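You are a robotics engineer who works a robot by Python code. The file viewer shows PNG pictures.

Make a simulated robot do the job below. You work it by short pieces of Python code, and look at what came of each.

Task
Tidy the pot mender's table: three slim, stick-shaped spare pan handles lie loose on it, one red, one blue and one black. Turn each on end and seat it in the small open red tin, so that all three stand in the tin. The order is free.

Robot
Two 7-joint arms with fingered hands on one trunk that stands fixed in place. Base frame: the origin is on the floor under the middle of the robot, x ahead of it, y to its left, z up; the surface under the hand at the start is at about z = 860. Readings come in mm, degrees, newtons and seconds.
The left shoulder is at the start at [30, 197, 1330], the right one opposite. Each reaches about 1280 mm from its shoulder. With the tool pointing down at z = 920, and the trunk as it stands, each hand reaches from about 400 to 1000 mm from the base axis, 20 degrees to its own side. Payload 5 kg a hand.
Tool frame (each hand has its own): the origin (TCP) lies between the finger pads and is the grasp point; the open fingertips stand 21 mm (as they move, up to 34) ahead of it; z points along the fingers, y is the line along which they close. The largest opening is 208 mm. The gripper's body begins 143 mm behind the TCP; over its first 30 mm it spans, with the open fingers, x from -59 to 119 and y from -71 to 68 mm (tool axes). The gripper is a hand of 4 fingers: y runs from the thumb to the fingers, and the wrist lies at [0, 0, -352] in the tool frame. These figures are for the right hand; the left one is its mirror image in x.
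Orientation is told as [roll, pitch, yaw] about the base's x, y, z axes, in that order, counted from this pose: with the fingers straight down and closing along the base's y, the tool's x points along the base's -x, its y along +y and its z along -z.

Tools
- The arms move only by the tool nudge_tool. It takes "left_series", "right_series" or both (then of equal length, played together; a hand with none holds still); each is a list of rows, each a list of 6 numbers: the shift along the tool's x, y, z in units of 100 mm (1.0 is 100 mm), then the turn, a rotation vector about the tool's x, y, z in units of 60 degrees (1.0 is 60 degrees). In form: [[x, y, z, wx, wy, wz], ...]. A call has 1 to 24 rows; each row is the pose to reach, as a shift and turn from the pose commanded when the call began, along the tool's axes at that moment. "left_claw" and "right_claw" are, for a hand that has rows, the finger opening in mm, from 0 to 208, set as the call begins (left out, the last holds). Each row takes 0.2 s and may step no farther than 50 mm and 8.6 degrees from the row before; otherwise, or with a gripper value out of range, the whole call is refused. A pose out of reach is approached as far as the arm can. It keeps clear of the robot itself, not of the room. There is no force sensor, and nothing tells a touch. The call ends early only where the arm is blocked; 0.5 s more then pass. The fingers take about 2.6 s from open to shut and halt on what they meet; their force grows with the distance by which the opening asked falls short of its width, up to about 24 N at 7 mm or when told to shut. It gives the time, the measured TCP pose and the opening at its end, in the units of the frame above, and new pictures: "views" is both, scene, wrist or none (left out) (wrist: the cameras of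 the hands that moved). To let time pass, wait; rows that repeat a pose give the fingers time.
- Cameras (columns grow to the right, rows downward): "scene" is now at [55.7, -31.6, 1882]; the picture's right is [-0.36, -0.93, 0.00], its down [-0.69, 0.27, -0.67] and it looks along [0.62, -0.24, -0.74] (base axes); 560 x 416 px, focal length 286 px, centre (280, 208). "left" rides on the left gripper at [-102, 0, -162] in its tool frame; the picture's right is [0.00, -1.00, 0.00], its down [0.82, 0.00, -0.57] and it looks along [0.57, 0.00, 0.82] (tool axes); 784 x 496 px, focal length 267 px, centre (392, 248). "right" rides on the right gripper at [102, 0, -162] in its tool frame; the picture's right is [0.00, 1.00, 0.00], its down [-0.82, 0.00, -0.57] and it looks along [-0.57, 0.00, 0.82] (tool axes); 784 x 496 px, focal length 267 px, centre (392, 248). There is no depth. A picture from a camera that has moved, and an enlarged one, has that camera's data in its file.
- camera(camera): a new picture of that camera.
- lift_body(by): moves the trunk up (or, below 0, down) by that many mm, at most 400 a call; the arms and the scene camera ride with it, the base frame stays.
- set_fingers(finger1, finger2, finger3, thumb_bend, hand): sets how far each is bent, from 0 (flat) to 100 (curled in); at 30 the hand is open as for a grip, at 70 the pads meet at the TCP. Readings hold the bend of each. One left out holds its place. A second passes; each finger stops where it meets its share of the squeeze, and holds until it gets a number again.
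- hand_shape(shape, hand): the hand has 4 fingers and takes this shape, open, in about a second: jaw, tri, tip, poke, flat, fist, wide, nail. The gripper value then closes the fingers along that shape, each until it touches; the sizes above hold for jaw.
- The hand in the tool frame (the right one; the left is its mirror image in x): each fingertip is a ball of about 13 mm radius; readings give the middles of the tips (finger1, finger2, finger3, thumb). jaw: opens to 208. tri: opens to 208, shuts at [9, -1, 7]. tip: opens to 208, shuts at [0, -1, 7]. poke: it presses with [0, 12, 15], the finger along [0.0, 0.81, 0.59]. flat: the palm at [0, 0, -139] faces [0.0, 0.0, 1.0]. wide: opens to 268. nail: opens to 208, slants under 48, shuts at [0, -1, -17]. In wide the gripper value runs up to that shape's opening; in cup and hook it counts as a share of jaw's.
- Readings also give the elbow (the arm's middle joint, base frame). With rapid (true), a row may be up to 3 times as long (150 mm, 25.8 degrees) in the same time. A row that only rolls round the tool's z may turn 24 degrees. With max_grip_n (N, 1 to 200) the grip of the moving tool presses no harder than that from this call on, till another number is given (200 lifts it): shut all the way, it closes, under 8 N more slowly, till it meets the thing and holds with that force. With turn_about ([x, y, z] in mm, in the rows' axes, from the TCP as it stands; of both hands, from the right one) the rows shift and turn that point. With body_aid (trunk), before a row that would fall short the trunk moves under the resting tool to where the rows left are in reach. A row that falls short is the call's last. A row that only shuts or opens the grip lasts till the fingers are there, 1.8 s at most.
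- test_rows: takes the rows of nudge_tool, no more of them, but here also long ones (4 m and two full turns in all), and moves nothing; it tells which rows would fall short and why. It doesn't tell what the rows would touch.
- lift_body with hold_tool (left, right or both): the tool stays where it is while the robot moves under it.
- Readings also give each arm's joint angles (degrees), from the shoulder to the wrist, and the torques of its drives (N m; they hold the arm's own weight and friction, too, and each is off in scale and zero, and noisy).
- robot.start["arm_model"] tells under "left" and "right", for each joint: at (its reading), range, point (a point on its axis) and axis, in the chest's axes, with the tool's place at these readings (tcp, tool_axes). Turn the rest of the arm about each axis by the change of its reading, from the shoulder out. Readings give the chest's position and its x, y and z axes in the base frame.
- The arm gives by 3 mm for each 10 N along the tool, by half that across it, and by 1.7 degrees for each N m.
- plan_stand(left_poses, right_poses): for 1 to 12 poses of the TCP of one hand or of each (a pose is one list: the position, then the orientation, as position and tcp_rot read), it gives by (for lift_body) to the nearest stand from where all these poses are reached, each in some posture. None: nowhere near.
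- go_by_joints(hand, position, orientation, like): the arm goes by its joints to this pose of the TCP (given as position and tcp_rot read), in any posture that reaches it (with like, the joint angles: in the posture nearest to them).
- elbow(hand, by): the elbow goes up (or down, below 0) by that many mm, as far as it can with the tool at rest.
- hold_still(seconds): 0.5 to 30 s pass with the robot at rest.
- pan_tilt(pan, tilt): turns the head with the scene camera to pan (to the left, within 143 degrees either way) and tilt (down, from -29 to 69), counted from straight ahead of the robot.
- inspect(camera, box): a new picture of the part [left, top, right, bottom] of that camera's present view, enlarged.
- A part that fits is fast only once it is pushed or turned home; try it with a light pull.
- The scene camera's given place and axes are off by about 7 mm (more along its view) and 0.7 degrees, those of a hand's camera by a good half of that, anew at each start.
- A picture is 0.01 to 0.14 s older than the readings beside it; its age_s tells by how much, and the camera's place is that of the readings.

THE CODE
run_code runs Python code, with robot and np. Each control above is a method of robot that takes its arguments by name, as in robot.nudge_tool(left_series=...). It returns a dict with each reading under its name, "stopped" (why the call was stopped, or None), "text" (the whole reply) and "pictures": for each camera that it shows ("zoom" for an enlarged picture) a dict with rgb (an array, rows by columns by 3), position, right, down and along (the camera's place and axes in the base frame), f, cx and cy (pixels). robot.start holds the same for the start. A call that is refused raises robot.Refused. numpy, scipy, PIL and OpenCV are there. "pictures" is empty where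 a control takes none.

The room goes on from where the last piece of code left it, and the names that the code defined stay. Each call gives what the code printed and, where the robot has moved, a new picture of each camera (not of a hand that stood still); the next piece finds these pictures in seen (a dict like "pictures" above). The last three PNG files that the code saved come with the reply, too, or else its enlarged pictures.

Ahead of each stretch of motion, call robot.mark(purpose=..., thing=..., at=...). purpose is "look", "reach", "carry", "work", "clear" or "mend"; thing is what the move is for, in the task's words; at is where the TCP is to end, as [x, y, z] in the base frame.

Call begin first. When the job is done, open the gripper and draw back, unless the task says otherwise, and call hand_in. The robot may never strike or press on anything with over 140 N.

Request:
begin()

```text
The code runs in /workdir/runs/start0.
t: 0.0
left_position: [695.7, 255.6, 1146.1]
left_tcp_rot: [-0.1, 0.1, 0.1]
left_width: 207.7
left_shape: jaw
left_bend: [30.0, 30.0, 30.0, 30.0]
left_fingertips: [[-37.2, 117.9, 8.0], [0.5, 117.2, 7.8], [36.9, 116.6, 7.9], [0.6, -120.1, 5.4]]
left_joint angles: [-6.1, 29.4, -7.9, 95.2, -19.5, 56.7, 100.1]
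left_joint torques: [-10.22, -46.0, 8.53, -14.92, 0.39, 0.56, 0.04]
left_elbow: [301.6, 311.1, 1709.3]
right_position: [613.1, -402.6, 1126.1]
right_tcp_rot: [0.0, 0.1, 0.0]
right_width: 207.7
right_shape: jaw
right_bend: [30.0, 30.0, 30.0, 30.0]
right_fingertips: [[37.1, 115.5, 8.8], [0.0, 115.9, 9.6], [-37.4, 116.4, 9.0], [-0.3, -119.2, 6.2]]
right_joint angles: [16.0, 20.5, 2.9, 104.6, -26.0, 52.9, -87.8]
right_joint torques: [-11.01, -31.39, 13.52, -21.13, -0.12, -0.18, 0.12]
right_elbow: [230.4, -396.4, 1716.1]
trunk travel left (down, up): [-182.0, 308.0]
chest position: [4.2, -1.8, 1327.3]
chest axes: [[1.0, 0.0, -0.0038], [0.0, 1.0, 0.0005], [0.0038, -0.0005, 1.0]]
head pan, tilt: [-21.3, 47.8]
at 0 s; pictures: scene, right, left
```

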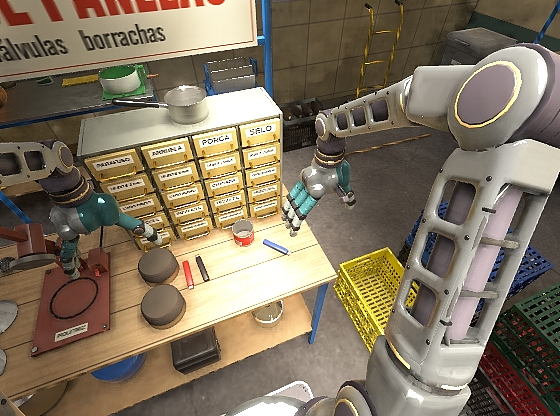

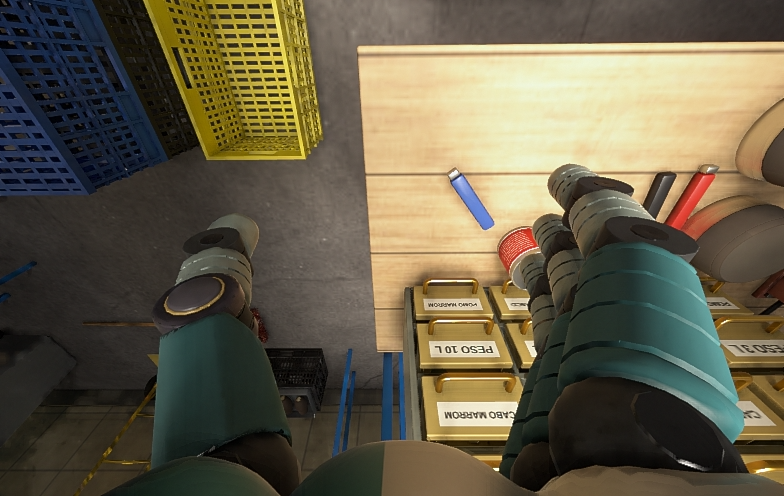

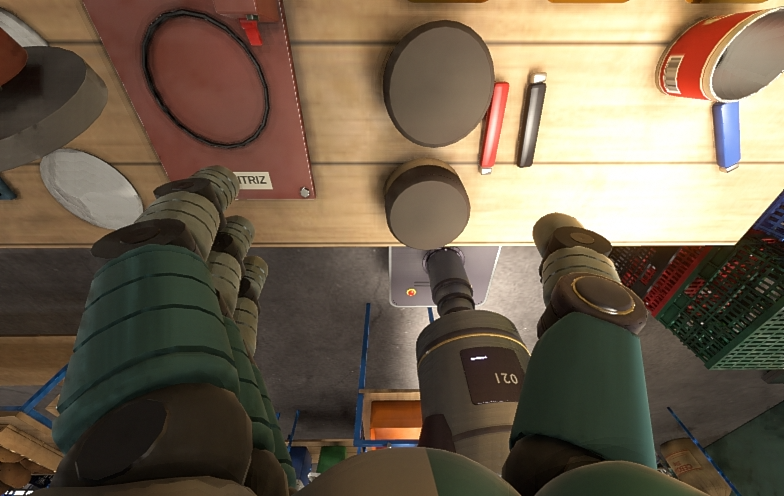

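```python
import numpy as np, json
from PIL import Image
S=robot.start
print(S.keys())
for k,p in S['pictures'].items():
    print(k,{a:(np.round(b,4).tolist() if a!='rgb' else b.shape) for a,b in p.items()})
print(json.dumps(S['arm_model'],default=lambda x: np.array(x).tolist()))
z1=robot.inspect(camera='scene',box=[130,200,310,335])
z2=robot.inspect(camera='left',box=[440,0,784,218])
z3=robot.inspect(camera='right',box=[420,130,764,348])
for z in (z1,z2,z3):
    p=z['pictures']['zoom']; print({a:(np.round(b,4).tolist() if a!='rgb' else b.shape) for a,b in p.items()})
```

```text
dict_keys(['stopped', 'text', 't', 'left_position', 'left_tcp_rot', 'left_width', 'left_shape', 'left_bend', 'left_fingertips', 'left_joint angles', 'left_joint torques', 'left_elbow', 'right_position', 'right_tcp_rot', 'right_width', 'right_shape', 'right_bend', 'right_fingertips', 'right_joint angles', 'right_joint torques', 'right_elbow', 'trunk travel left (down, up)', 'chest position', 'chest axes', 'head pan, tilt', 'pictures', 'arm_model'])
scene {'position': [55.7, -31.6, 1882.0], 'right': [-0.3632, -0.9317, 0.001], 'down': [-0.6925, 0.2693, -0.6693], 'along': [0.6233, -0.2438, -0.743], 'f': 286.2, 'cx': 280.0, 'cy': 208.0, 'age_s': 0.034, 'rgb': (416, 560, 3)}
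right {'position': [509.3, -401.7, 1289.0], 'right': [0.0051, 1.0, -0.0002], 'down': [0.8203, -0.0041, 0.5719], 'along': [0.5719, -0.0031, -0.8204], 'f': 267.3, 'cx': 392.0, 'cy': 248.0, 'age_s': 0.023, 'rgb': (496, 784, 3)}
left {'position': [796.9, 256.8, 1308.2], 'right': [0.0058, -1.0, 0.0009], 'down': [-0.8188, -0.0042, 0.5739], 'along': [-0.5739, -0.0041, -0.8189], 'f': 267.3, 'cx': 392.0, 'cy': 248.0, 'age_s': 0.022, 'rgb': (496, 784, 3)}
{"left": {"at": [-6.08, 29.35, -7.9, 95.25, -19.48, 56.74, 100.08], "range": [[-129.0, 129.0], [-84.0, 118.0], [-147.0, 147.0], [2.0, 147.0], [-164.0, 164.0], [-115.0, 115.0], [-172.0, 172.0]], "point": [[25.5, 136.4, -165.5], [24.9, 197.5, 1.7], [94.4, 233.4, 122.0], [294.3, 312.0, 382.6], [435.3, 301.5, 340.0], [683.6, 257.5, 177.0], [684.1, 257.5, 107.0]], "axis": [[-0.0036, 0.3433, 0.9392], [0.1072, 0.9339, -0.341], [-0.4842, -0.2505, -0.8383], [-0.0132, 0.9601, -0.2793], [-0.8269, 0.1466, 0.5429], [0.175, 0.9846, 0.0008], [-0.0067, 0.0004, 1.0]], "slides": [false, false, false, false, false, false, false], "tcp": [686.0, 257.4, -175.2], "tool_axes": [[-1.0, 0.0001, -0.0067], [0.0001, 1.0, -0.0004], [0.0067, -0.0004, -1.0]]}, "right": {"at": [15.97, 20.51, 2.91, 104.62, -25.98, 52.9, -87.83], "range": [[-129.0, 129.0], [-84.0, 118.0], [-147.0, 147.0], [2.0, 147.0], [-164.0, 164.0], [-115.0, 115.0], [-172.0, 172.0]], "point": [[25.5, -135.3, -165.3], [24.9, -196.3, 1.9], [72.8, -255.3, 123.7], [223.9, -396.3, 390.6], [361.0, -410.0, 337.2], [601.5, -400.9, 157.7], [602.0, -400.9, 87.7]], "axis": [[0.0036, 0.3425, -0.9395], [0.2738, 0.9033, 0.3303], [0.3336, -0.4113, 0.8483], [0.2276, 0.9083, 0.3509], [0.8011, 0.0302, -0.5978], [-0.0379, 0.9993, -0.0003], [0.0067, 0.0, -1.0]], "slides": [false, false, false, false, false, false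, false], "tcp": [603.9, -401.0, -194.5], "tool_axes": [[-1.0, -0.0001, -0.0067], [-0.0001, 1.0, -0.0001], [0.0067, 0.0, -1.0]]}}
{'position': [55.7, -31.6, 1882.0], 'right': [-0.3632, -0.9317, 0.001], 'down': [-0.6925, 0.2693, -0.6693], 'along': [0.6233, -0.2438, -0.743], 'f': 881.9, 'cx': 464.9, 'cy': 24.7, 'age_s': 0.034, 'rgb': (416, 560, 3)}
{'position': [796.9, 256.8, 1308.2], 'right': [0.0058, -1.0, 0.0009], 'down': [-0.8188, -0.0042, 0.5739], 'along': [-0.5739, -0.0041, -0.8189], 'f': 608.3, 'cx': -107.9, 'cy': 564.3, 'age_s': 0.022, 'rgb': (496, 784, 3)}
{'position': [509.3, -401.7, 1289.0], 'right': [0.0051, 1.0, -0.0002], 'down': [0.8203, -0.0041, 0.5719], 'along': [0.5719, -0.0031, -0.8204], 'f': 608.3, 'cx': -63.0, 'cy': 268.5, 'age_s': 0.023, 'rgb': (496, 784, 3)}
at 0 s; pictures: 002_zoom.png, 003_zoom.png, 004_zoom.png
```

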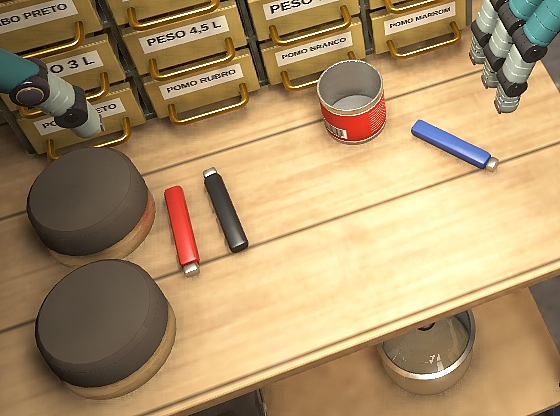

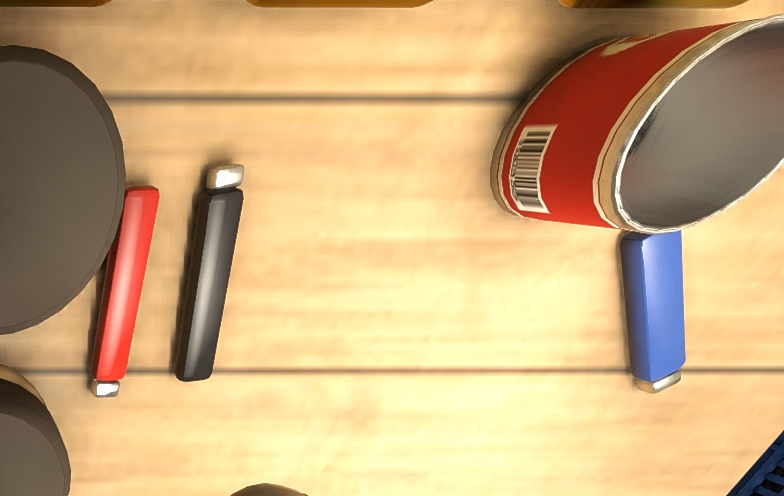

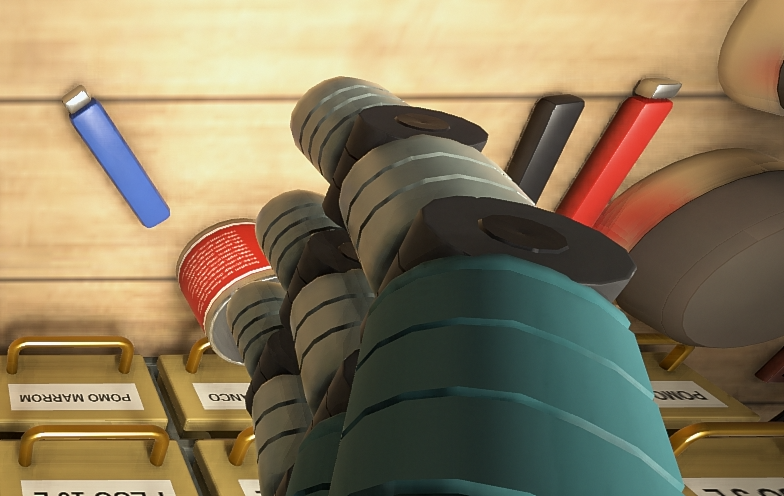

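```python
Z={}
def zoom(name,camera,box):
    z=robot.inspect(camera=camera,box=box); p=z['pictures']['zoom']; Z[name]=p
    im=Image.fromarray(p['rgb'].astype(np.uint8))
    if im.width<700: im=im.resize((im.width*2,im.height*2),Image.LANCZOS)
    im.save(name+'.png'); print(name,{a:(np.round(b,4).tolist() if a!='rgb' else b.shape) for a,b in p.items()})
Z['s0']=z1['pictures']['zoom'];Z['l0']=z2['pictures']['zoom'];Z['r0']=z3['pictures']['zoom']
zoom('s1','scene',[215,205,305,272])
zoom('s2','scene',[150,237,240,304])
zoom('l1','left',[450,65,632,180])
```

```text
s1 {'position': [55.7, -31.6, 1882.0], 'right': [-0.3632, -0.9317, 0.001], 'down': [-0.6925, 0.2693, -0.6693], 'along': [0.6233, -0.2438, -0.743], 'f': 1776.9, 'cx': 404.2, 'cy': 18.6, 'age_s': 0.034, 'rgb': (416, 560, 3)}
s2 {'position': [55.7, -31.6, 1882.0], 'right': [-0.3632, -0.9317, 0.001], 'down': [-0.6925, 0.2693, -0.6693], 'along': [0.6233, -0.2438, -0.743], 'f': 1776.9, 'cx': 807.8, 'cy': -180.1, 'age_s': 0.034, 'rgb': (416, 560, 3)}
l1 {'position': [796.9, 256.8, 1308.2], 'right': [0.0058, -1.0, 0.0009], 'down': [-0.8188, -0.0042, 0.5739], 'along': [-0.5739, -0.0041, -0.8189], 'f': 1151.6, 'cx': -249.8, 'cy': 788.6, 'age_s': 0.022, 'rgb': (496, 784, 3)}
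at 0 s; pictures: s1.png, s2.png, l1.png
```

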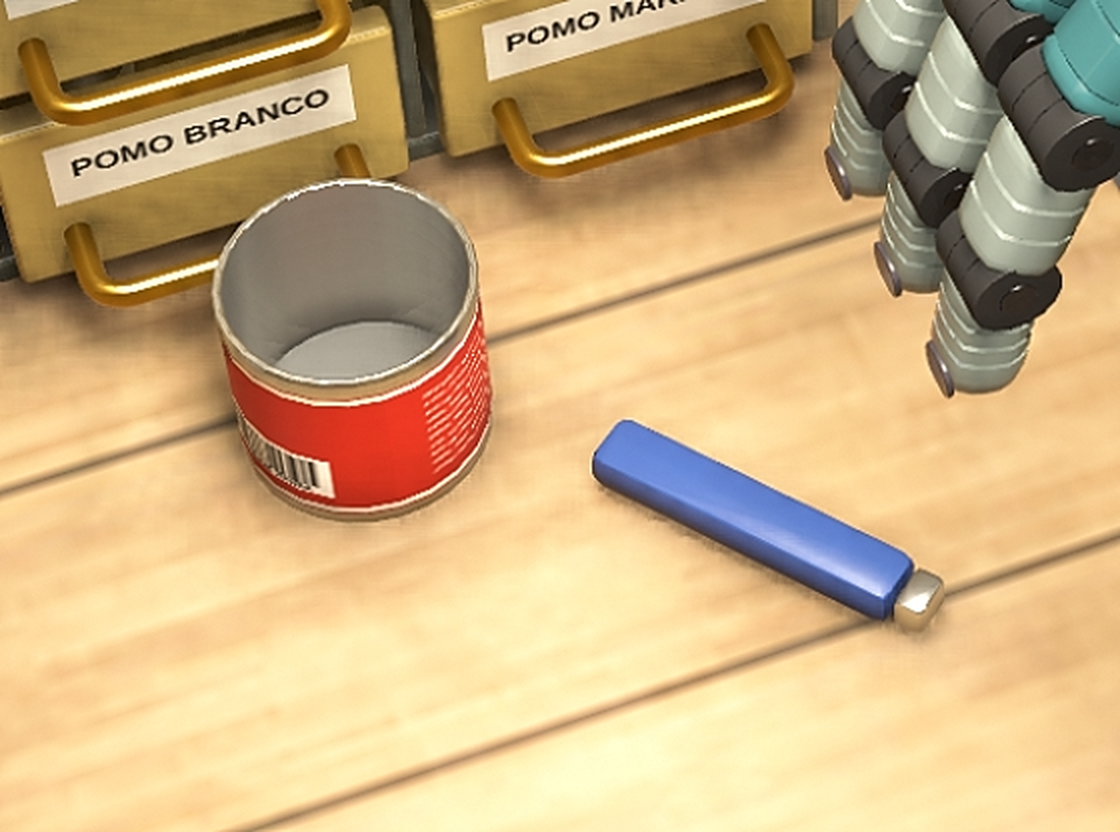

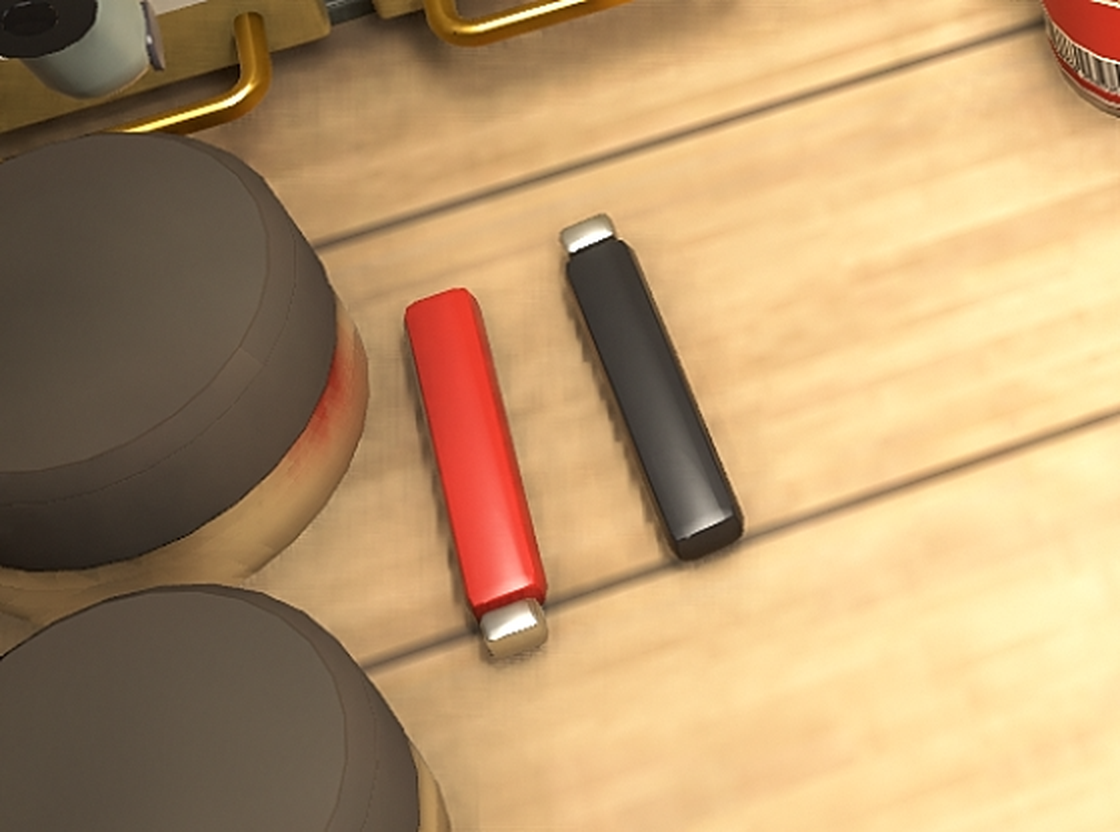

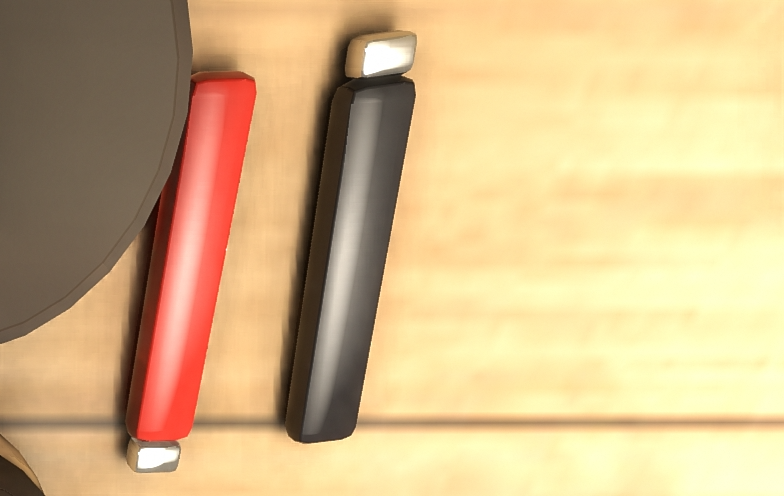

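```python
def ray(p,u,v):
    d=np.array(p['along'])+np.array(p['right'])*(u-p['cx'])/p['f']+np.array(p['down'])*(v-p['cy'])/p['f']
    return np.array(p['position'],float),d/np.linalg.norm(d)
def onz(p,u,v,z):
    o,d=ray(p,u,v); return o+d*(z-o[2])/d[2]
def tri(*obs):
    A=np.zeros((3,3));b=np.zeros(3);R=[]
    for p,u,v in obs:
        o,d=ray(p,u,v);M=np.eye(3)-np.outer(d,d);A+=M;b+=M@o;R.append((o,M))
    x=np.linalg.solve(A,b)
    return np.round(x,1),[round(float(np.linalg.norm(M@(x-o))),1) for o,M in R]
def proj(p,X):
    d=np.array(X,float)-np.array(p['position']);w=d@np.array(p['along'])
    return np.array([p['cx']+p['f']*(d@np.array(p['right']))/w,p['cy']+p['f']*(d@np.array(p['down']))/w])
zoom('r1','right',[430,160,590,261])
zoom('r2','right',[620,150,760,238])
zoom('l2','left',[620,0,784,180])
print('red tip',tri((Z['s2'],512/2,621/2),(Z['l1'],156,459),(Z['r0'],659,89)))
print('black tip',tri((Z['s2'],588/2,232/2),(Z['l1'],388,53)))
print('black end',tri((Z['s2'],705/2,527/2),(Z['l1'],328,438),(Z['r0'],568,98)))
print('red end',tri((Z['s2'],438/2,296/2),(Z['l1'],226,78)))
print('blue tip',tri((Z['s1'],921/2,590/2),(Z['l0'],665,383),(Z['r0'],76,98)))
print('blue end',tri((Z['s1'],612/2,438/2),(Z['r0'],159,222)))
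```

```text
r1 {'position': [509.3, -401.7, 1289.0], 'right': [0.0051, 1.0, -0.0002], 'down': [0.8203, -0.0041, 0.5719], 'along': [0.5719, -0.0031, -0.8204], 'f': 1310.0, 'cx': -186.2, 'cy': 431.8, 'age_s': 0.023, 'rgb': (496, 784, 3)}
r2 {'position': [509.3, -401.7, 1289.0], 'right': [0.0051, 1.0, -0.0002], 'down': [0.8203, -0.0041, 0.5719], 'along': [0.5719, -0.0031, -0.8204], 'f': 1497.1, 'cx': -1276.8, 'cy': 550.4, 'age_s': 0.023, 'rgb': (496, 784, 3)}
l2 {'position': [796.9, 256.8, 1308.2], 'right': [0.0058, -1.0, 0.0009], 'down': [-0.8188, -0.0042, 0.5739], 'along': [-0.5739, -0.0041, -0.8189], 'f': 736.7, 'cx': -296.2, 'cy': 683.4, 'age_s': 0.022, 'rgb': (496, 784, 3)}
red tip (array([649. ,  98.7, 872.1]), [0.3, 1.8, 2.1])
black tip (array([779.6,  52. , 872. ]), [0.4, 0.4])
black end (array([656.6,  36.7, 874.4]), [0.8, 0.3, 0.6])
red end (array([772.5, 102.3, 872.4]), [0.5, 0.5])
blue tip (array([ 655.1, -306. ,  872.6]), [1.6, 1.3, 0.5])
blue end (array([ 750.5, -230.1,  878.4]), [1.4, 1.4])
at 0 s; pictures: r1.png, r2.png, l2.png
```

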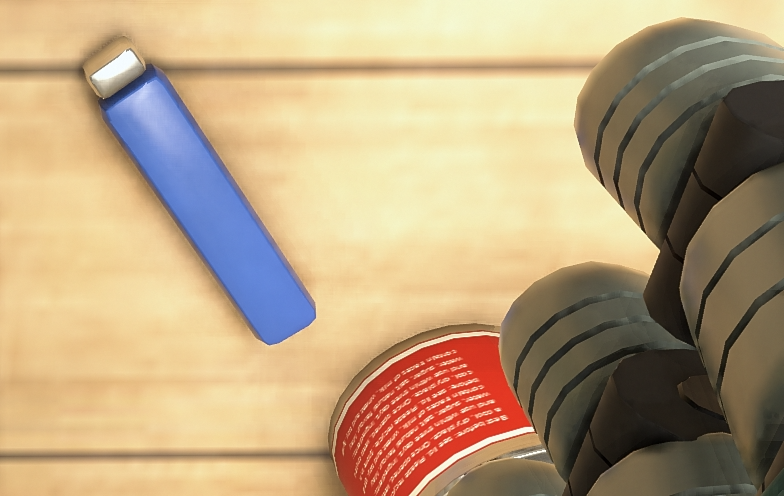

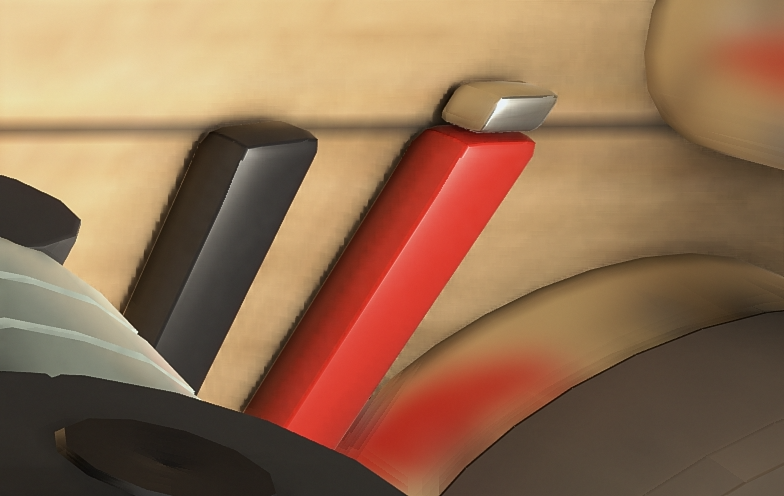

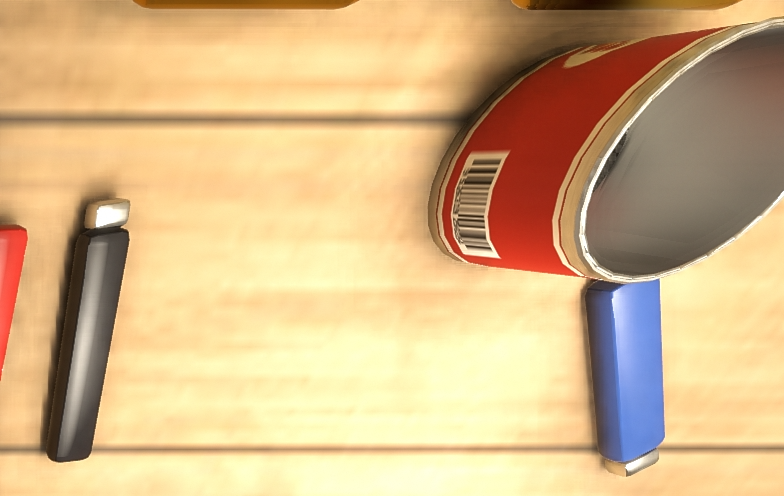

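```python
from scipy.optimize import least_squares
def fitcirc(obs,x0,fixz=None):
    def res(x):
        z=fixz if fixz is not None else x[3]
        return [np.linalg.norm(onz(p,u,v,z)[:2]-x[:2])-x[2] for p,u,v in obs]
    r=least_squares(res,x0); return np.round(r.x,1),np.round(r.fun,1)
rim=[(Z['s1'],u/2,v/2) for u,v in [(214,290),(232,235),(290,193),(355,180),(420,194),(465,232),(478,275),(455,332),(400,374),(330,388),(265,372),(228,335)]]
rim+=[(Z['l2'],u,v) for u,v in [(581,235),(590,185),(625,125),(680,66),(740,28),(595,267),(635,281),(690,266),(750,226)]]
print('rim',fitcirc(rim,[800,-130,40,940]))
base=[(Z['s1'],u/2,v/2) for u,v in [(262,482),(300,510),(360,521),(420,507),(470,468),(492,420)]]
base+=[(Z['l2'],u,v) for u,v in [(429,205),(440,160),(470,113),(520,72),(436,242),(455,259)]]
base+=[(Z['r1'],u,v) for u,v in [(329,430),(345,390),(390,349),(450,326),(490,324),(334,470)]]
print('base',fitcirc(base,[800,-130,40,860]))
print('base',fitcirc(base,[800,-130,40],860))
# plank lines
for p,pts in [(Z['s2'],[(400/2,659/2),(1100/2,420/2),(330/2,245/2),(1030/2,28/2)]),(Z['l2'],[(10,449),(770,449),(10,119),(450,122)]),(Z['r1'],[(10,70),(560,67),(10,457),(320,455)])]:
    for z in (855,860,865): print(z,[np.round(onz(p,u,v,z),1)[:2].tolist() for u,v in pts])
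# handle corner points
for nm,p,pts in [('red',Z['l1'],[(192,82),(256,82),(139,436),(191,436),(138,471),(178,471)]),('black',Z['l1'],[(352,88),(415,82),(302,441),(355,432),(361,40),(416,35)]),('blue',Z['r1'],[(103,109),(157,78),(268,344),(316,315),(89,78),(135,50)]),('redr',Z['r2'],[(467,146),(535,143)]),('blk',Z['r2'],[(247,148),(317,140)])]:
    print(nm,[np.round(onz(p,u,v,875),1)[:2].tolist() for u,v in pts])
zoom('s3','scene',[60,70,310,260])
zoom('l3','left',[370,0,560,260])
```

```text
rim (array([ 802.3, -156.3,   44.2,  936.9]), array([-0. ,  0.7,  0. , -0.3, -0.4, -0.1,  0.3, -0.1,  0.4,  0.7,  0.7,
       -0.4, -0.8, -0.8, -0.6,  0.5,  0.5, -0.5,  0.4,  0.4, -0.8]))
base (array([ 802.6, -154.3,   45. ,  861.5]), array([-1.8, -0.5,  0.6,  1.2,  1.3,  1.6,  0.6,  1.5,  1.2, -1.4,  0.4,
        0.3, -0.5, -0.6, -1.2, -1.4, -1.3,  0.2]))
base (array([ 802.7, -154.5,   44.3]), array([-1.4, -0.5,  0.4,  1. ,  1.3,  1.9,  0.4,  1.2,  1. , -1.4,  0.6,
        0.9, -0.6, -1. , -1.7, -1.7, -1.1,  0.7]))
855 [[658.5, 135.4], [660.3, -88.7], [818.5, 135.0], [820.0, -108.2]]
860 [[655.5, 134.6], [657.3, -88.4], [814.8, 134.2], [816.3, -107.8]]
865 [[652.6, 133.8], [654.4, -88.2], [811.0, 133.4], [812.6, -107.4]]
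855 [[656.1, 67.4], [658.7, -400.2], [817.0, 106.8], [817.1, -109.2]]
860 [[657.7, 69.5], [660.2, -393.0], [816.8, 108.4], [816.9, -105.2]]
865 [[659.2, 71.6], [661.8, -385.7], [816.6, 110.1], [816.6, -101.1]]
855 [[662.8, -336.1], [662.7, -150.2], [824.8, -323.1], [824.4, -196.4]]
860 [[661.1, -336.9], [661.0, -153.1], [821.2, -324.0], [820.8, -198.8]]
865 [[659.3, -337.6], [659.2, -156.0], [817.5, -324.9], [817.2, -201.2]]
red [[771.3, 114.3], [771.4, 93.7], [656.9, 108.5], [657.1, 88.8], [643.4, 106.2], [643.5, 90.8]]
black [[769.9, 62.3], [771.7, 42.6], [655.4, 46.3], [658.9, 27.2], [782.9, 63.5], [784.3, 46.5]]
blue [[669.0, -307.5], [658.6, -291.3], [759.3, -235.9], [747.2, -220.9], [658.5, -313.3], [649.4, -299.7]]
redr [[660.6, 92.0], [659.8, 110.7]]
blk [[660.8, 29.9], [658.6, 48.4]]
s3 {'position': [55.7, -31.6, 1882.0], 'right': [-0.3632, -0.9317, 0.001], 'down': [-0.6925, 0.2693, -0.6693], 'along': [0.6233, -0.2438, -0.743], 'f': 626.6, 'cx': 488.0, 'cy': 302.1, 'age_s': 0.034, 'rgb': (416, 560, 3)}
l3 {'position': [796.9, 256.8, 1308.2], 'right': [0.0058, -1.0, 0.0009], 'down': [-0.8188, -0.0042, 0.5739], 'along': [-0.5739, -0.0041, -0.8189], 'f': 510.0, 'cx': 252.7, 'cy': 473.1, 'age_s': 0.022, 'rgb': (496, 784, 3)}
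at 0 s; pictures: s3.png, l3.png
```

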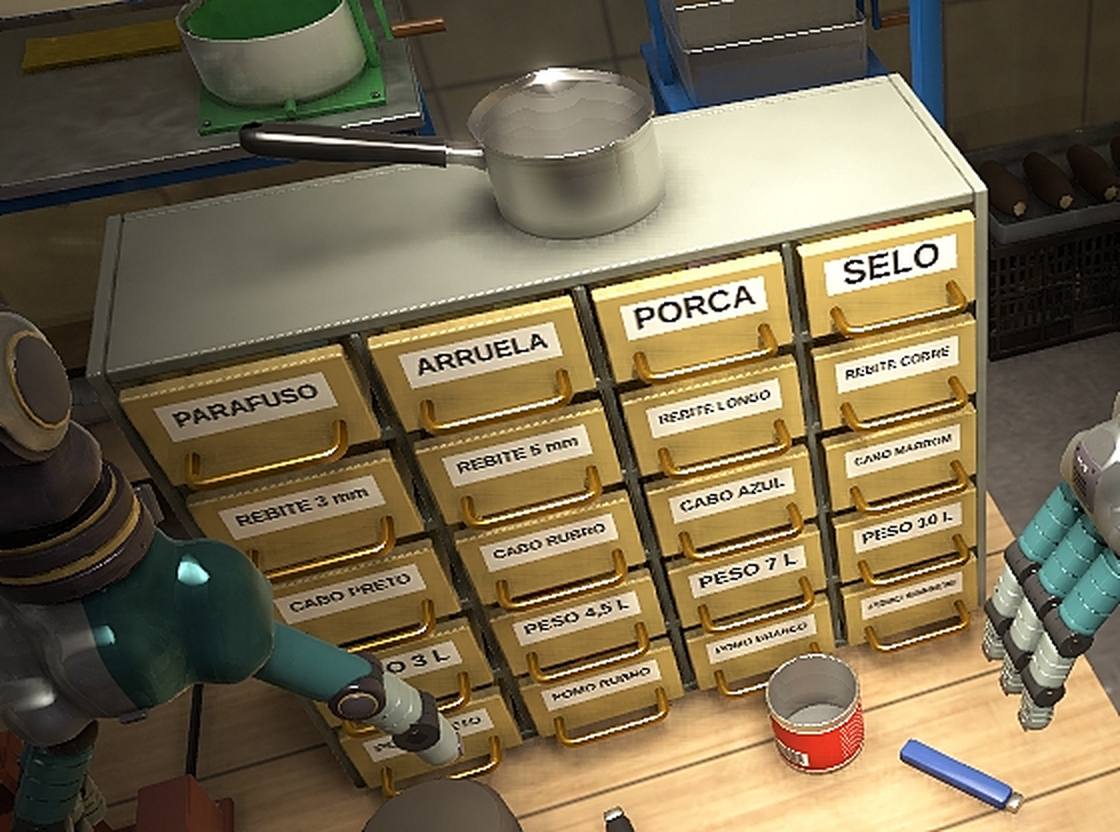

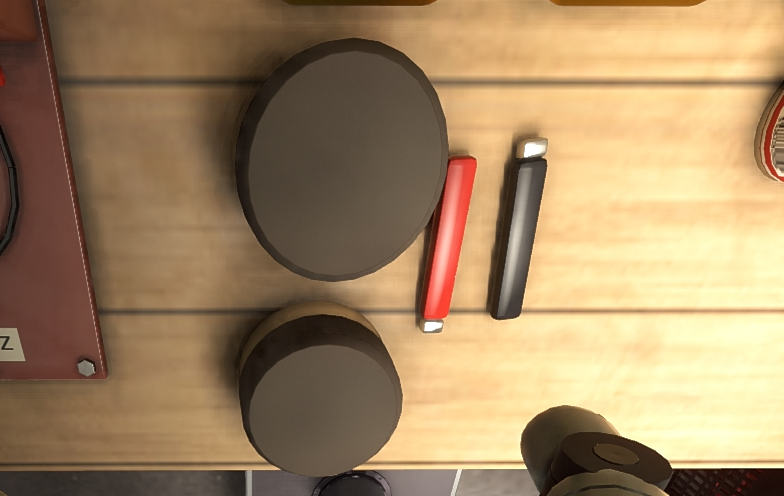

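```python
def onx(p,u,v,x):
    o,d=ray(p,u,v); return o+d*(x-o[0])/d[0]
R0=S['pictures']['right'];L0=S['pictures']['left'];S0=S['pictures']['scene']
# drawer pulls
print('pull marrom R',tri((Z['s1'],785/2,95/2),(Z['r0'],14,342)), 'L',tri((Z['s1'],535/2,165/2),(Z['r0'],127,342)))
print('pull peso10 R',tri((Z['s3'],969/2,558/2),(R0,432,320)),'L',tri((Z['s3'],866/2,583/2),(R0,492,320)))
print('pull cabo marrom R',tri((Z['s3'],966/2,482/2),(R0,437,378)),'L',tri((Z['s3'],858/2,507/2),(R0,514,378)))
print('cab bottom',onz(Z['s1'],420/2,157/2,860),onz(Z['s1'],830/2,40/2,860))
for x in (900,910,920): print(x,onx(Z['s3'],987/2,192/2,x),onx(Z['s3'],90/2,378/2,x))
top1=[(Z['l3'],u,v) for u,v in [(352,39),(410,58),(446,130),(440,200),(400,258),(335,281),(270,255),(238,180),(262,90)]]
top1+=[(Z['s0'],u,v) for u,v in [(27,195),(45,165),(90,147),(125,155),(131,192),(110,222),(70,233),(35,220)]]
print('block1 top',fitcirc(top1,[760,200,70,940]))
top2=[(Z['l3'],u,v) for u,v in [(322,343),(380,360),(402,400),(380,455),(320,476),(262,455),(243,405),(265,360)]]
top2+=[(Z['s0'],u,v) for u,v in [(36,320),(55,280),(110,259),(145,280),(146,318),(120,350),(75,361),(42,345)]]
print('block2 top',fitcirc(top2,[600,200,70,940]))
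print('block1 base',fitcirc([(Z['s2'],u/2,v/2) for u,v in [(369,385),(355,460),(310,525),(245,579)]]+[(Z['r2'],u,v) for u,v in [(400,375),(500,312),(600,270),(700,254),(780,270)]],[760,200,70],862))
print('block2 base',fitcirc([(Z['s0'],u,v) for u,v in [(176,325),(165,362),(135,390),(100,399),(70,390)]]+[(Z['l3'],u,v) for u,v in [(250,335),(280,310),(315,302),(355,312)]],[600,200,70],862))
```

```text
pull marrom R (array([ 860.8, -337.2,  895. ]), [0.5, 0.5]) L (array([ 860.7, -240.4,  896.3]), [0.1, 0.1])
pull peso10 R (array([ 857.9, -337.9,  996.5]), [0.1, 0.1]) L (array([ 869.1, -234.7,  988.3]), [0.8, 0.8])
pull cabo marrom R (array([ 870.9, -340.5, 1086.5]), [0.8, 0.8]) L (array([ 871.5, -234.3, 1088.1]), [0.9, 0.9])
cab bottom [ 909.48962173 -208.98494309  860.        ] [ 908.66672088 -374.20514844  860.        ]
900 [ 900.         -370.71462916 1361.36591237] [ 900.          276.10136257 1358.74057829]
910 [ 910.         -374.73114733 1355.19945392] [ 910.          279.74581789 1352.54302503]
920 [ 920.         -378.7476655  1349.03299546] [ 920.          283.3902732  1346.34547177]
block1 top (array([766.9, 199.1,  64.6, 936.8]), array([ 0.7,  0.7, -0.6,  0.9,  1.7,  0.3,  1.2,  2. ,  2.4, -0.3,  0.3,
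       -3.1, -0.3, -1.4,  2.4, -3.3, -3.5]))
block2 top (array([598.7, 199.1,  62. , 942.3]), array([-1.7, -0.3,  2. ,  3.5, -0.9,  0. ,  2.5,  4.2, -1.3,  0.5, -2.8,
       -2.5,  0.3,  1.1, -3. , -1.7]))
block1 base (array([767.7, 198. ,  69.6]), array([ 0.3,  2.5,  2.6,  2.8, -1.9, -3.1, -2.3, -1.4,  0.6]))
block2 base (array([596.4, 198.6,  69.6]), array([ 0.4,  0.6,  0.5, -0.8, -0.8,  1.4,  0.5, -0.7, -1. ]))
at 0 s; pictures: none, as the robot has not moved
```

```python
import cv2
from scipy.ndimage import map_coordinates
def ortho(p,x0,x1,y0,y1,z,res=0.25):
    xs=np.arange(x1,x0,-res);ys=np.arange(y1,y0,-res)
    X,Y=np.meshgrid(xs,ys,indexing='ij');P=np.stack([X,Y,np.full_like(X,z)],-1)-np.array(p['position'])
    w=P@np.array(p['along']);u=p['cx']+p['f']*(P@np.array(p['right']))/w;v=p['cy']+p['f']*(P@np.array(p['down']))/w
    return cv2.remap(p['rgb'].astype(np.uint8),(u-0.5).astype(np.float32),(v-0.5).astype(np.float32),cv2.INTER_LINEAR)
ims=[ortho(Z[k],630,800,10,140,860,0.33) for k in ('s2','l1','r2')]
Image.fromarray(np.hstack(ims)).save('o.png')
for k in ('s2','l1','r2'):
    p=Z[k]
    for x in (675,690,705):
        ys=np.arange(70,150,0.1);uv=np.array([proj(p,[x,y,860]) for y in ys])
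        c=np.stack([map_coordinates(p['rgb'][...,i].astype(float),[uv[:,1]-.5,uv[:,0]-.5],order=1) for i in range(3)],-1)
        m=(c[:,0]>1.9*c[:,1])&(c[:,0]>60)
        if m.any(): print(k,x,round(ys[m].min(),1),round(ys[m].max(),1),'tan',round((100-p['position'][1])/(p['position'][2]-860),3))
```

```text
s2 675 88.6 112.6 tan 0.129
s2 690 89.1 113.0 tan 0.129
s2 705 89.6 113.4 tan 0.129
l1 675 84.1 112.4 tan -0.35
l1 690 84.6 110.0 tan -0.35
l1 705 85.1 111.6 tan -0.35
r2 675 93.6 131.4 tan 1.169
r2 690 94.1 131.9 tan 1.169
r2 705 94.5 132.4 tan 1.169
at 0 s; pictures: o.png
```

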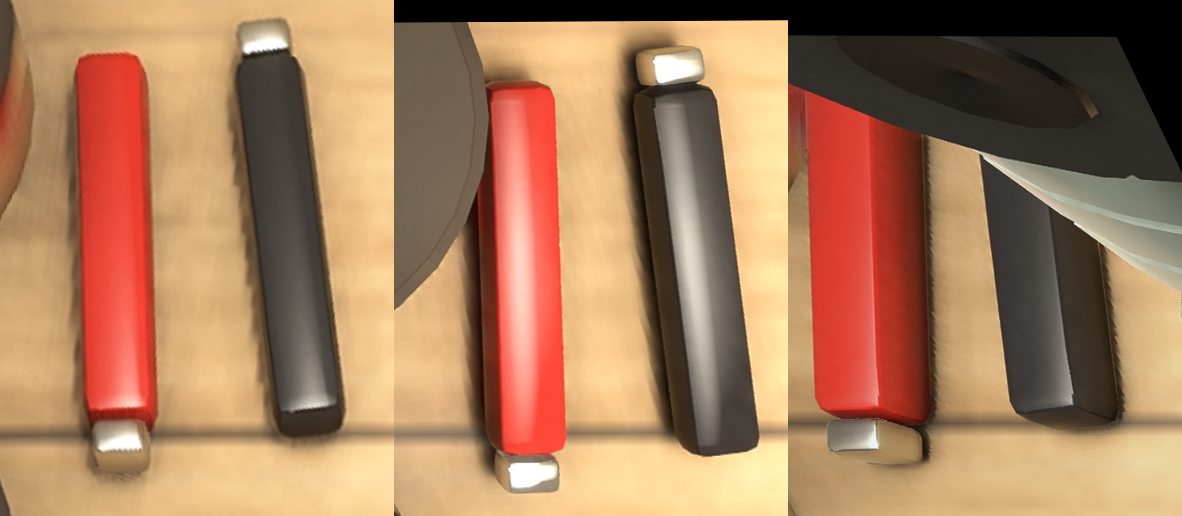

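```python
from scipy.spatial.transform import Rotation as Ro, Slerp
R00=np.diag([-1.,1,-1])
def rpy2R(r): return Ro.from_euler('xyz',r,degrees=True).as_matrix()@R00
def R2rpy(R): return Ro.from_matrix(R@R00).as_euler('xyz',degrees=True)
def Rz(a): return Ro.from_euler('z',a,degrees=True).as_matrix()
def Ry(a): return Ro.from_euler('y',a,degrees=True).as_matrix()
def Rx(a): return Ro.from_euler('x',a,degrees=True).as_matrix()
def TR(yaw,tilt,roll): # tool z leans by tilt toward heading yaw; roll about tool z
    return Rz(yaw)@Ry(-tilt)@R00@Rz(roll)
CMD={h:(np.array(S[h+'_position'],float),rpy2R([0,0,0])) for h in ('left','right')}
for h in CMD: CMD[h]=(CMD[h][0],rpy2R(S[h+'_tcp_rot']))
def torows(h,poses,base=None):
    p0,Q0=base or CMD[h]
    return [list(np.round(np.r_[Q0.T@(np.array(p)-p0)/100,Ro.from_matrix(Q0.T@Q).as_rotvec(degrees=True)/60],5)) for p,Q in poses]
def show(r,hs=('left','right')):
    print('t',r.get('t'),'stopped',r['stopped'])
    for h in hs:
        for k in ('position','tcp_rot','width','bend','fingertips','joint angles','joint torques','elbow'):
            if h+'_'+k in r: print(' ',h,k,r[h+'_'+k])
robot.mark(purpose='reach',thing='blue handle',at=[676,-290,878])
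r=robot.hand_shape(shape='tip',hand='right'); show(r,['right'])
```

```text
t 0.9 stopped None
  right position [613.4, -402.8, 1126.4]
  right tcp_rot [0.1, 0.1, 0.0]
  right width 207.7
  right bend [1.0, 30.0, 1.0, 22.0]
  right fingertips [[37.3, 162.0, -18.7], [0.0, 115.9, 9.6], [-37.5, 163.0, -17.9], [0.2, -120.2, 6.0]]
  right joint angles [16.0, 20.5, 2.9, 104.5, -25.9, 53.0, -88.0]
  right joint torques [-11.86, -29.88, 13.06, -19.93, 0.0, -0.11, -0.06]
  right elbow [233.5, -396.4, 1715.4]
at 1 s; pictures: scene
```

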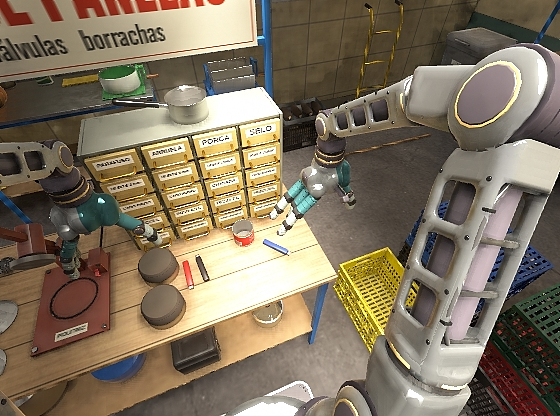

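```python
TH=27
TIN=np.array([802.5,-155.5,860.])
def seq(yaw,r0,r1,g,psi,pl):
    g=np.array(g,float);pl=np.array(pl,float)
    P=[(g+[0,0,60],TR(yaw,TH,r0)),(g,TR(yaw,TH,r0)),(g+[0,0,80],TR(yaw,TH,r0))]
    for s in (0.25,0.5,0.75,1):
        P.append(((g+[0,0,80])*(1-s)+(pl+[0,0,100])*s,TR(yaw+(psi-yaw)*s,TH+(90-2*TH)*s,r0+(r1-r0)*s)))
    P.append((pl,TR(psi,90-TH,r1)))
    return P
for r1 in (180,-180):
    t=robot.test_rows(right_series=torows('right',seq(38.5,0,r1,[676,-290,878],0,[825,-155,965])));print('R',r1,t['text'])
for r0 in (180,-180):
    P=[([680,150,1100],TR(0,TH/2,r0/2))]+seq(8,r0,0,[683,41,878],0,[800,-155,965])
    t=robot.test_rows(left_series=torows('left',P));print('L',r0,t['text'])
```

```text
R 180 every row is in reach
right fingertips at the last pose, as now bent (base frame): [[824.0, -316.0, 1009.0], [832.0, -270.0, 964.0], [791.0, -316.0, 943.0], [829.0, -34.0, 965.0]]
R -180 right hand would fall short: row 8 (row 8: joint 2, 7 at its end (1 is at the shoulder); short by 34.0 mm and 1.0 degrees; another posture of the arm reaches the last pose; with body_aid the robot looks for a place from which the rows are in reach)
right fingertips at the last pose, as now bent (base frame): [[824.0, -316.0, 1009.0], [832.0, -270.0, 964.0], [791.0, -316.0, 943.0], [829.0, -34.0, 965.0]]
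L 180 every row is in reach
left fingertips at the last pose, as now bent (base frame): [[822.0, -37.0, 996.0], [805.0, -37.0, 963.0], [788.0, -37.0, 930.0], [803.0, -274.0, 963.0]]
L -180 every row is in reach
left fingertips at the last pose, as now bent (base frame): [[822.0, -37.0, 996.0], [805.0, -37.0, 963.0], [788.0, -37.0, 930.0], [803.0, -274.0, 963.0]]
at 1 s; pictures: scene
```

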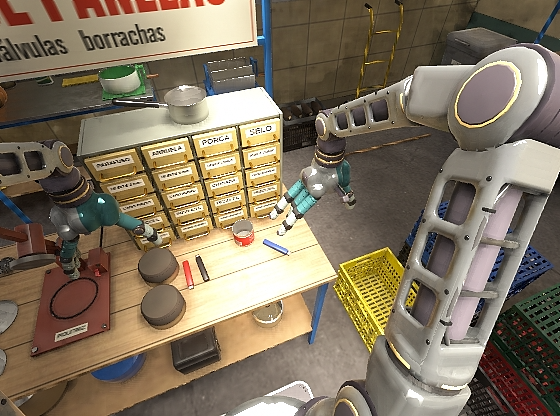

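```python
def sample(f,vmax=36,wmax=7.8,nmin=3,ramp=2.0):
    ss=np.linspace(0,1,601);P=[f(s) for s in ss]
    c=[0]
    for (p0,Q0),(p1,Q1) in zip(P[:-1],P[1:]):
        c.append(c[-1]+max(np.linalg.norm(p1-p0)/vmax,np.degrees(Ro.from_matrix(Q0.T@Q1).magnitude())/wmax,1e-9))
    c=np.array(c);L=c[-1]
    for n in range(nmin,200):
        k=np.arange(n)+0.5
        v=np.minimum(1,np.minimum(k,n-k)/ramp)
        if v.sum()>=L: break
    u=np.cumsum(v)/v.sum()*L
    return [f(float(np.interp(x,c,ss))) for x in u]
def lin(A,B):
    sl=Slerp([0,1],Ro.from_matrix([A[1],B[1]]))
    return lambda s:(np.array(A[0])*(1-s)+np.array(B[0])*s,sl(np.clip(s,0,1)).as_matrix())
def bez(pts,s):
    pts=[np.array(p,float) for p in pts]
    while len(pts)>1: pts=[a*(1-s)+b*s for a,b in zip(pts[:-1],pts[1:])]
    return pts[0]
def sm(s,a=0,b=1):
    t=np.clip((s-a)/(b-a),0,1);return t*t*(3-2*t)
LAST={}
def run(left=None,right=None,views=None,**kw):
    n=max(len(left or []),len(right or []));paths={}
    for h,P in (('left',left),('right',right)):
        if P: paths[h]=list(P)+[P[-1]]*(n-len(P))
    i=0
    while i<n:
        a=dict(kw) if i==0 else {}
        for h,P in paths.items(): a[h+'_series']=torows(h,P[i:i+24])
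        if views and i+24>=n: a['views']=views
        r=robot.nudge_tool(**a)
        for h,P in paths.items(): CMD[h]=P[min(i+24,n)-1]
        i+=24
        if r['stopped']: print('STOPPED',r['text']);break
    for h in paths:
        print(h,'rows',n,'cmd',np.round(CMD[h][0],1),'pos err',np.round(np.array(r[h+'_position'])-CMD[h][0],1),'rot err',np.round(Ro.from_matrix(rpy2R(r[h+'_tcp_rot'])@CMD[h][1].T).as_rotvec(degrees=True),1))
    show(r,list(paths));LAST['r']=r
    return r
def tips(r,h):
    return np.round(np.array(r[h+'_position'])+np.array(r[h+'_fingertips'])@rpy2R(r[h+'_tcp_rot']).T,1)
yawB=38.5;aB=np.array([np.cos(np.radians(yawB)),np.sin(np.radians(yawB)),0])
gB=np.array([663.3,-299.2,873.5])+aB*14
QB=TR(yawB,TH,0)
preB=gB-QB[:,2]*11+[0,0,45]
A=CMD['right'];L_=lin(A,(preB,QB))
P=sample(lambda s:(bez([A[0],preB+[0,0,70],preB],s),L_(sm(s,0,0.9))[1]),nmin=12)
r=run(right=P,right_claw=36,views='both');print(tips(r,'right'))
```

```text
right rows 12 cmd [ 670.3 -293.6  928.3] pos err [-2.   2.5  2.6] rot err [-0.1  0.1 -0. ]
t 4.5 stopped None
  right position [668.3, -291.1, 930.9]
  right tcp_rot [0.0, -26.9, 38.5]
  right width 35.9
  right bend [3.0, 64.0, 3.0, 63.0]
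  right fingertips [[37.0, 157.9, -14.2], [0.2, 29.1, 8.0], [-37.4, 157.5, -13.5], [0.3, -32.3, 5.2]]
  right joint angles [37.3, 36.9, 18.3, 117.8, -35.2, 7.8, -122.6]
  right joint torques [-11.32, -33.98, 18.05, -10.79, -0.03, -2.7, 0.23]
  right elbow [295.0, -490.9, 1602.6]
[[ 539.2 -192.1  926.8]
 [ 652.9 -266.2  923.7]
 [ 591.6 -150.9  959.9]
 [ 690.  -315.1  926.1]]
at 5 s; pictures: scene, right
```

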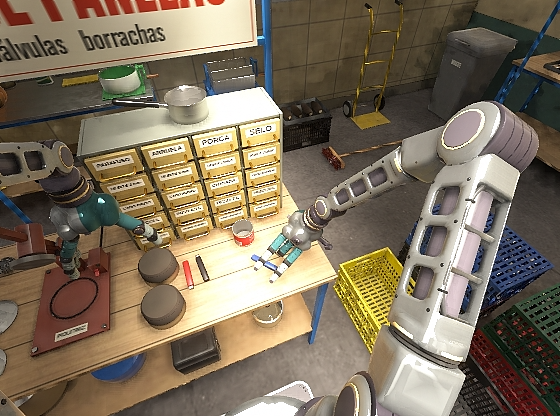

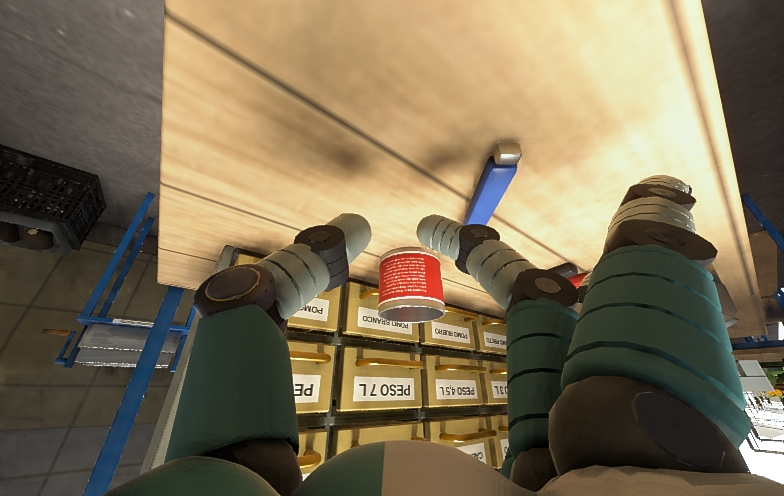

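```python
print(r['text'])
for k,p in seen.items(): print(k,{a:(np.round(b,4).tolist() if a!='rgb' else b.shape) for a,b in p.items()})
zoom('s4','scene',[220,205,340,294])
zoom('r4','right',[330,120,560,266])
zoom('l4','left',[440,0,784,218])
```

```text
t: 4.5
left_position: [695.5, 255.4, 1146.0]
left_tcp_rot: [0.0, 0.1, 0.1]
left_width: 207.7
left_shape: jaw
left_bend: [30.0, 30.0, 30.0, 30.0]
left_fingertips: [[-37.2, 117.9, 8.0], [0.5, 117.2, 7.8], [36.9, 116.6, 7.9], [0.6, -120.1, 5.4]]
left_joint angles: [-6.1, 29.4, -7.9, 95.3, -19.5, 56.8, 100.1]
left_joint torques: [-10.22, -46.14, 8.3, -14.89, 0.34, 0.54, 0.07]
left_elbow: [301.6, 311.1, 1709.3]
right_position: [668.3, -291.1, 930.9]
right_tcp_rot: [0.0, -26.9, 38.5]
right_width: 35.9
right_shape: tip
right_bend: [3.0, 64.0, 3.0, 63.0]
right_fingertips: [[37.0, 157.9, -14.2], [0.2, 29.1, 8.0], [-37.4, 157.5, -13.5], [0.3, -32.3, 5.2]]
right_joint angles: [37.3, 36.9, 18.3, 117.8, -35.2, 7.8, -122.6]
right_joint torques: [-11.32, -33.98, 18.05, -10.79, -0.03, -2.7, 0.23]
right_elbow: [295.0, -490.9, 1602.6]
right joints allow a turn about the tool's z of: [360.0, -80.0]
trunk travel left (down, up): [-182.0, 308.0]
chest position: [4.4, -2.0, 1327.3]
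chest axes: [[1.0, 0.0, -0.0038], [0.0, 1.0, 0.0006], [0.0038, -0.0006, 1.0]]
head pan, tilt: [-21.3, 47.8]
scene {'position': [56.0, -31.8, 1882.0], 'right': [-0.3632, -0.9317, 0.0008], 'down': [-0.6925, 0.2694, -0.6693], 'along': [0.6233, -0.2437, -0.743], 'f': 286.2, 'cx': 280.0, 'cy': 208.0, 'age_s': 0.024, 'rgb': (416, 560, 3)}
right {'position': [539.0, -393.5, 1028.6], 'right': [-0.6192, 0.7853, 0.0024], 'down': [0.373, 0.2914, 0.8808], 'along': [0.691, 0.5463, -0.4734], 'f': 267.3, 'cx': 392.0, 'cy': 248.0, 'age_s': 0.047, 'rgb': (496, 784, 3)}
left {'position': [797.0, 256.6, 1308.1], 'right': [0.0057, -1.0, 0.0003], 'down': [-0.8182, -0.0045, 0.5749], 'along': [-0.5749, -0.0035, -0.8182], 'f': 267.3, 'cx': 392.0, 'cy': 248.0, 'age_s': 0.045, 'rgb': (496, 784, 3)}
s4 {'position': [56.0, -31.8, 1882.0], 'right': [-0.3632, -0.9317, 0.0008], 'down': [-0.6925, 0.2694, -0.6693], 'along': [0.6233, -0.2437, -0.743], 'f': 1335.5, 'cx': 280.0, 'cy': 14.3, 'age_s': 0.024, 'rgb': (416, 560, 3)}
r4 {'position': [539.0, -393.5, 1028.6], 'right': [-0.6192, 0.7853, 0.0024], 'down': [0.373, 0.2914, 0.8808], 'along': [0.691, 0.5463, -0.4734], 'f': 908.2, 'cx': 211.9, 'cy': 434.8, 'age_s': 0.047, 'rgb': (496, 784, 3)}
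l4 {'position': [797.0, 256.6, 1308.1], 'right': [0.0057, -1.0, 0.0003], 'down': [-0.8182, -0.0045, 0.5749], 'along': [-0.5749, -0.0035, -0.8182], 'f': 608.3, 'cx': -107.9, 'cy': 564.3, 'age_s': 0.045, 'rgb': (496, 784, 3)}
at 5 s; pictures: s4.png, r4.png, l4.png
```

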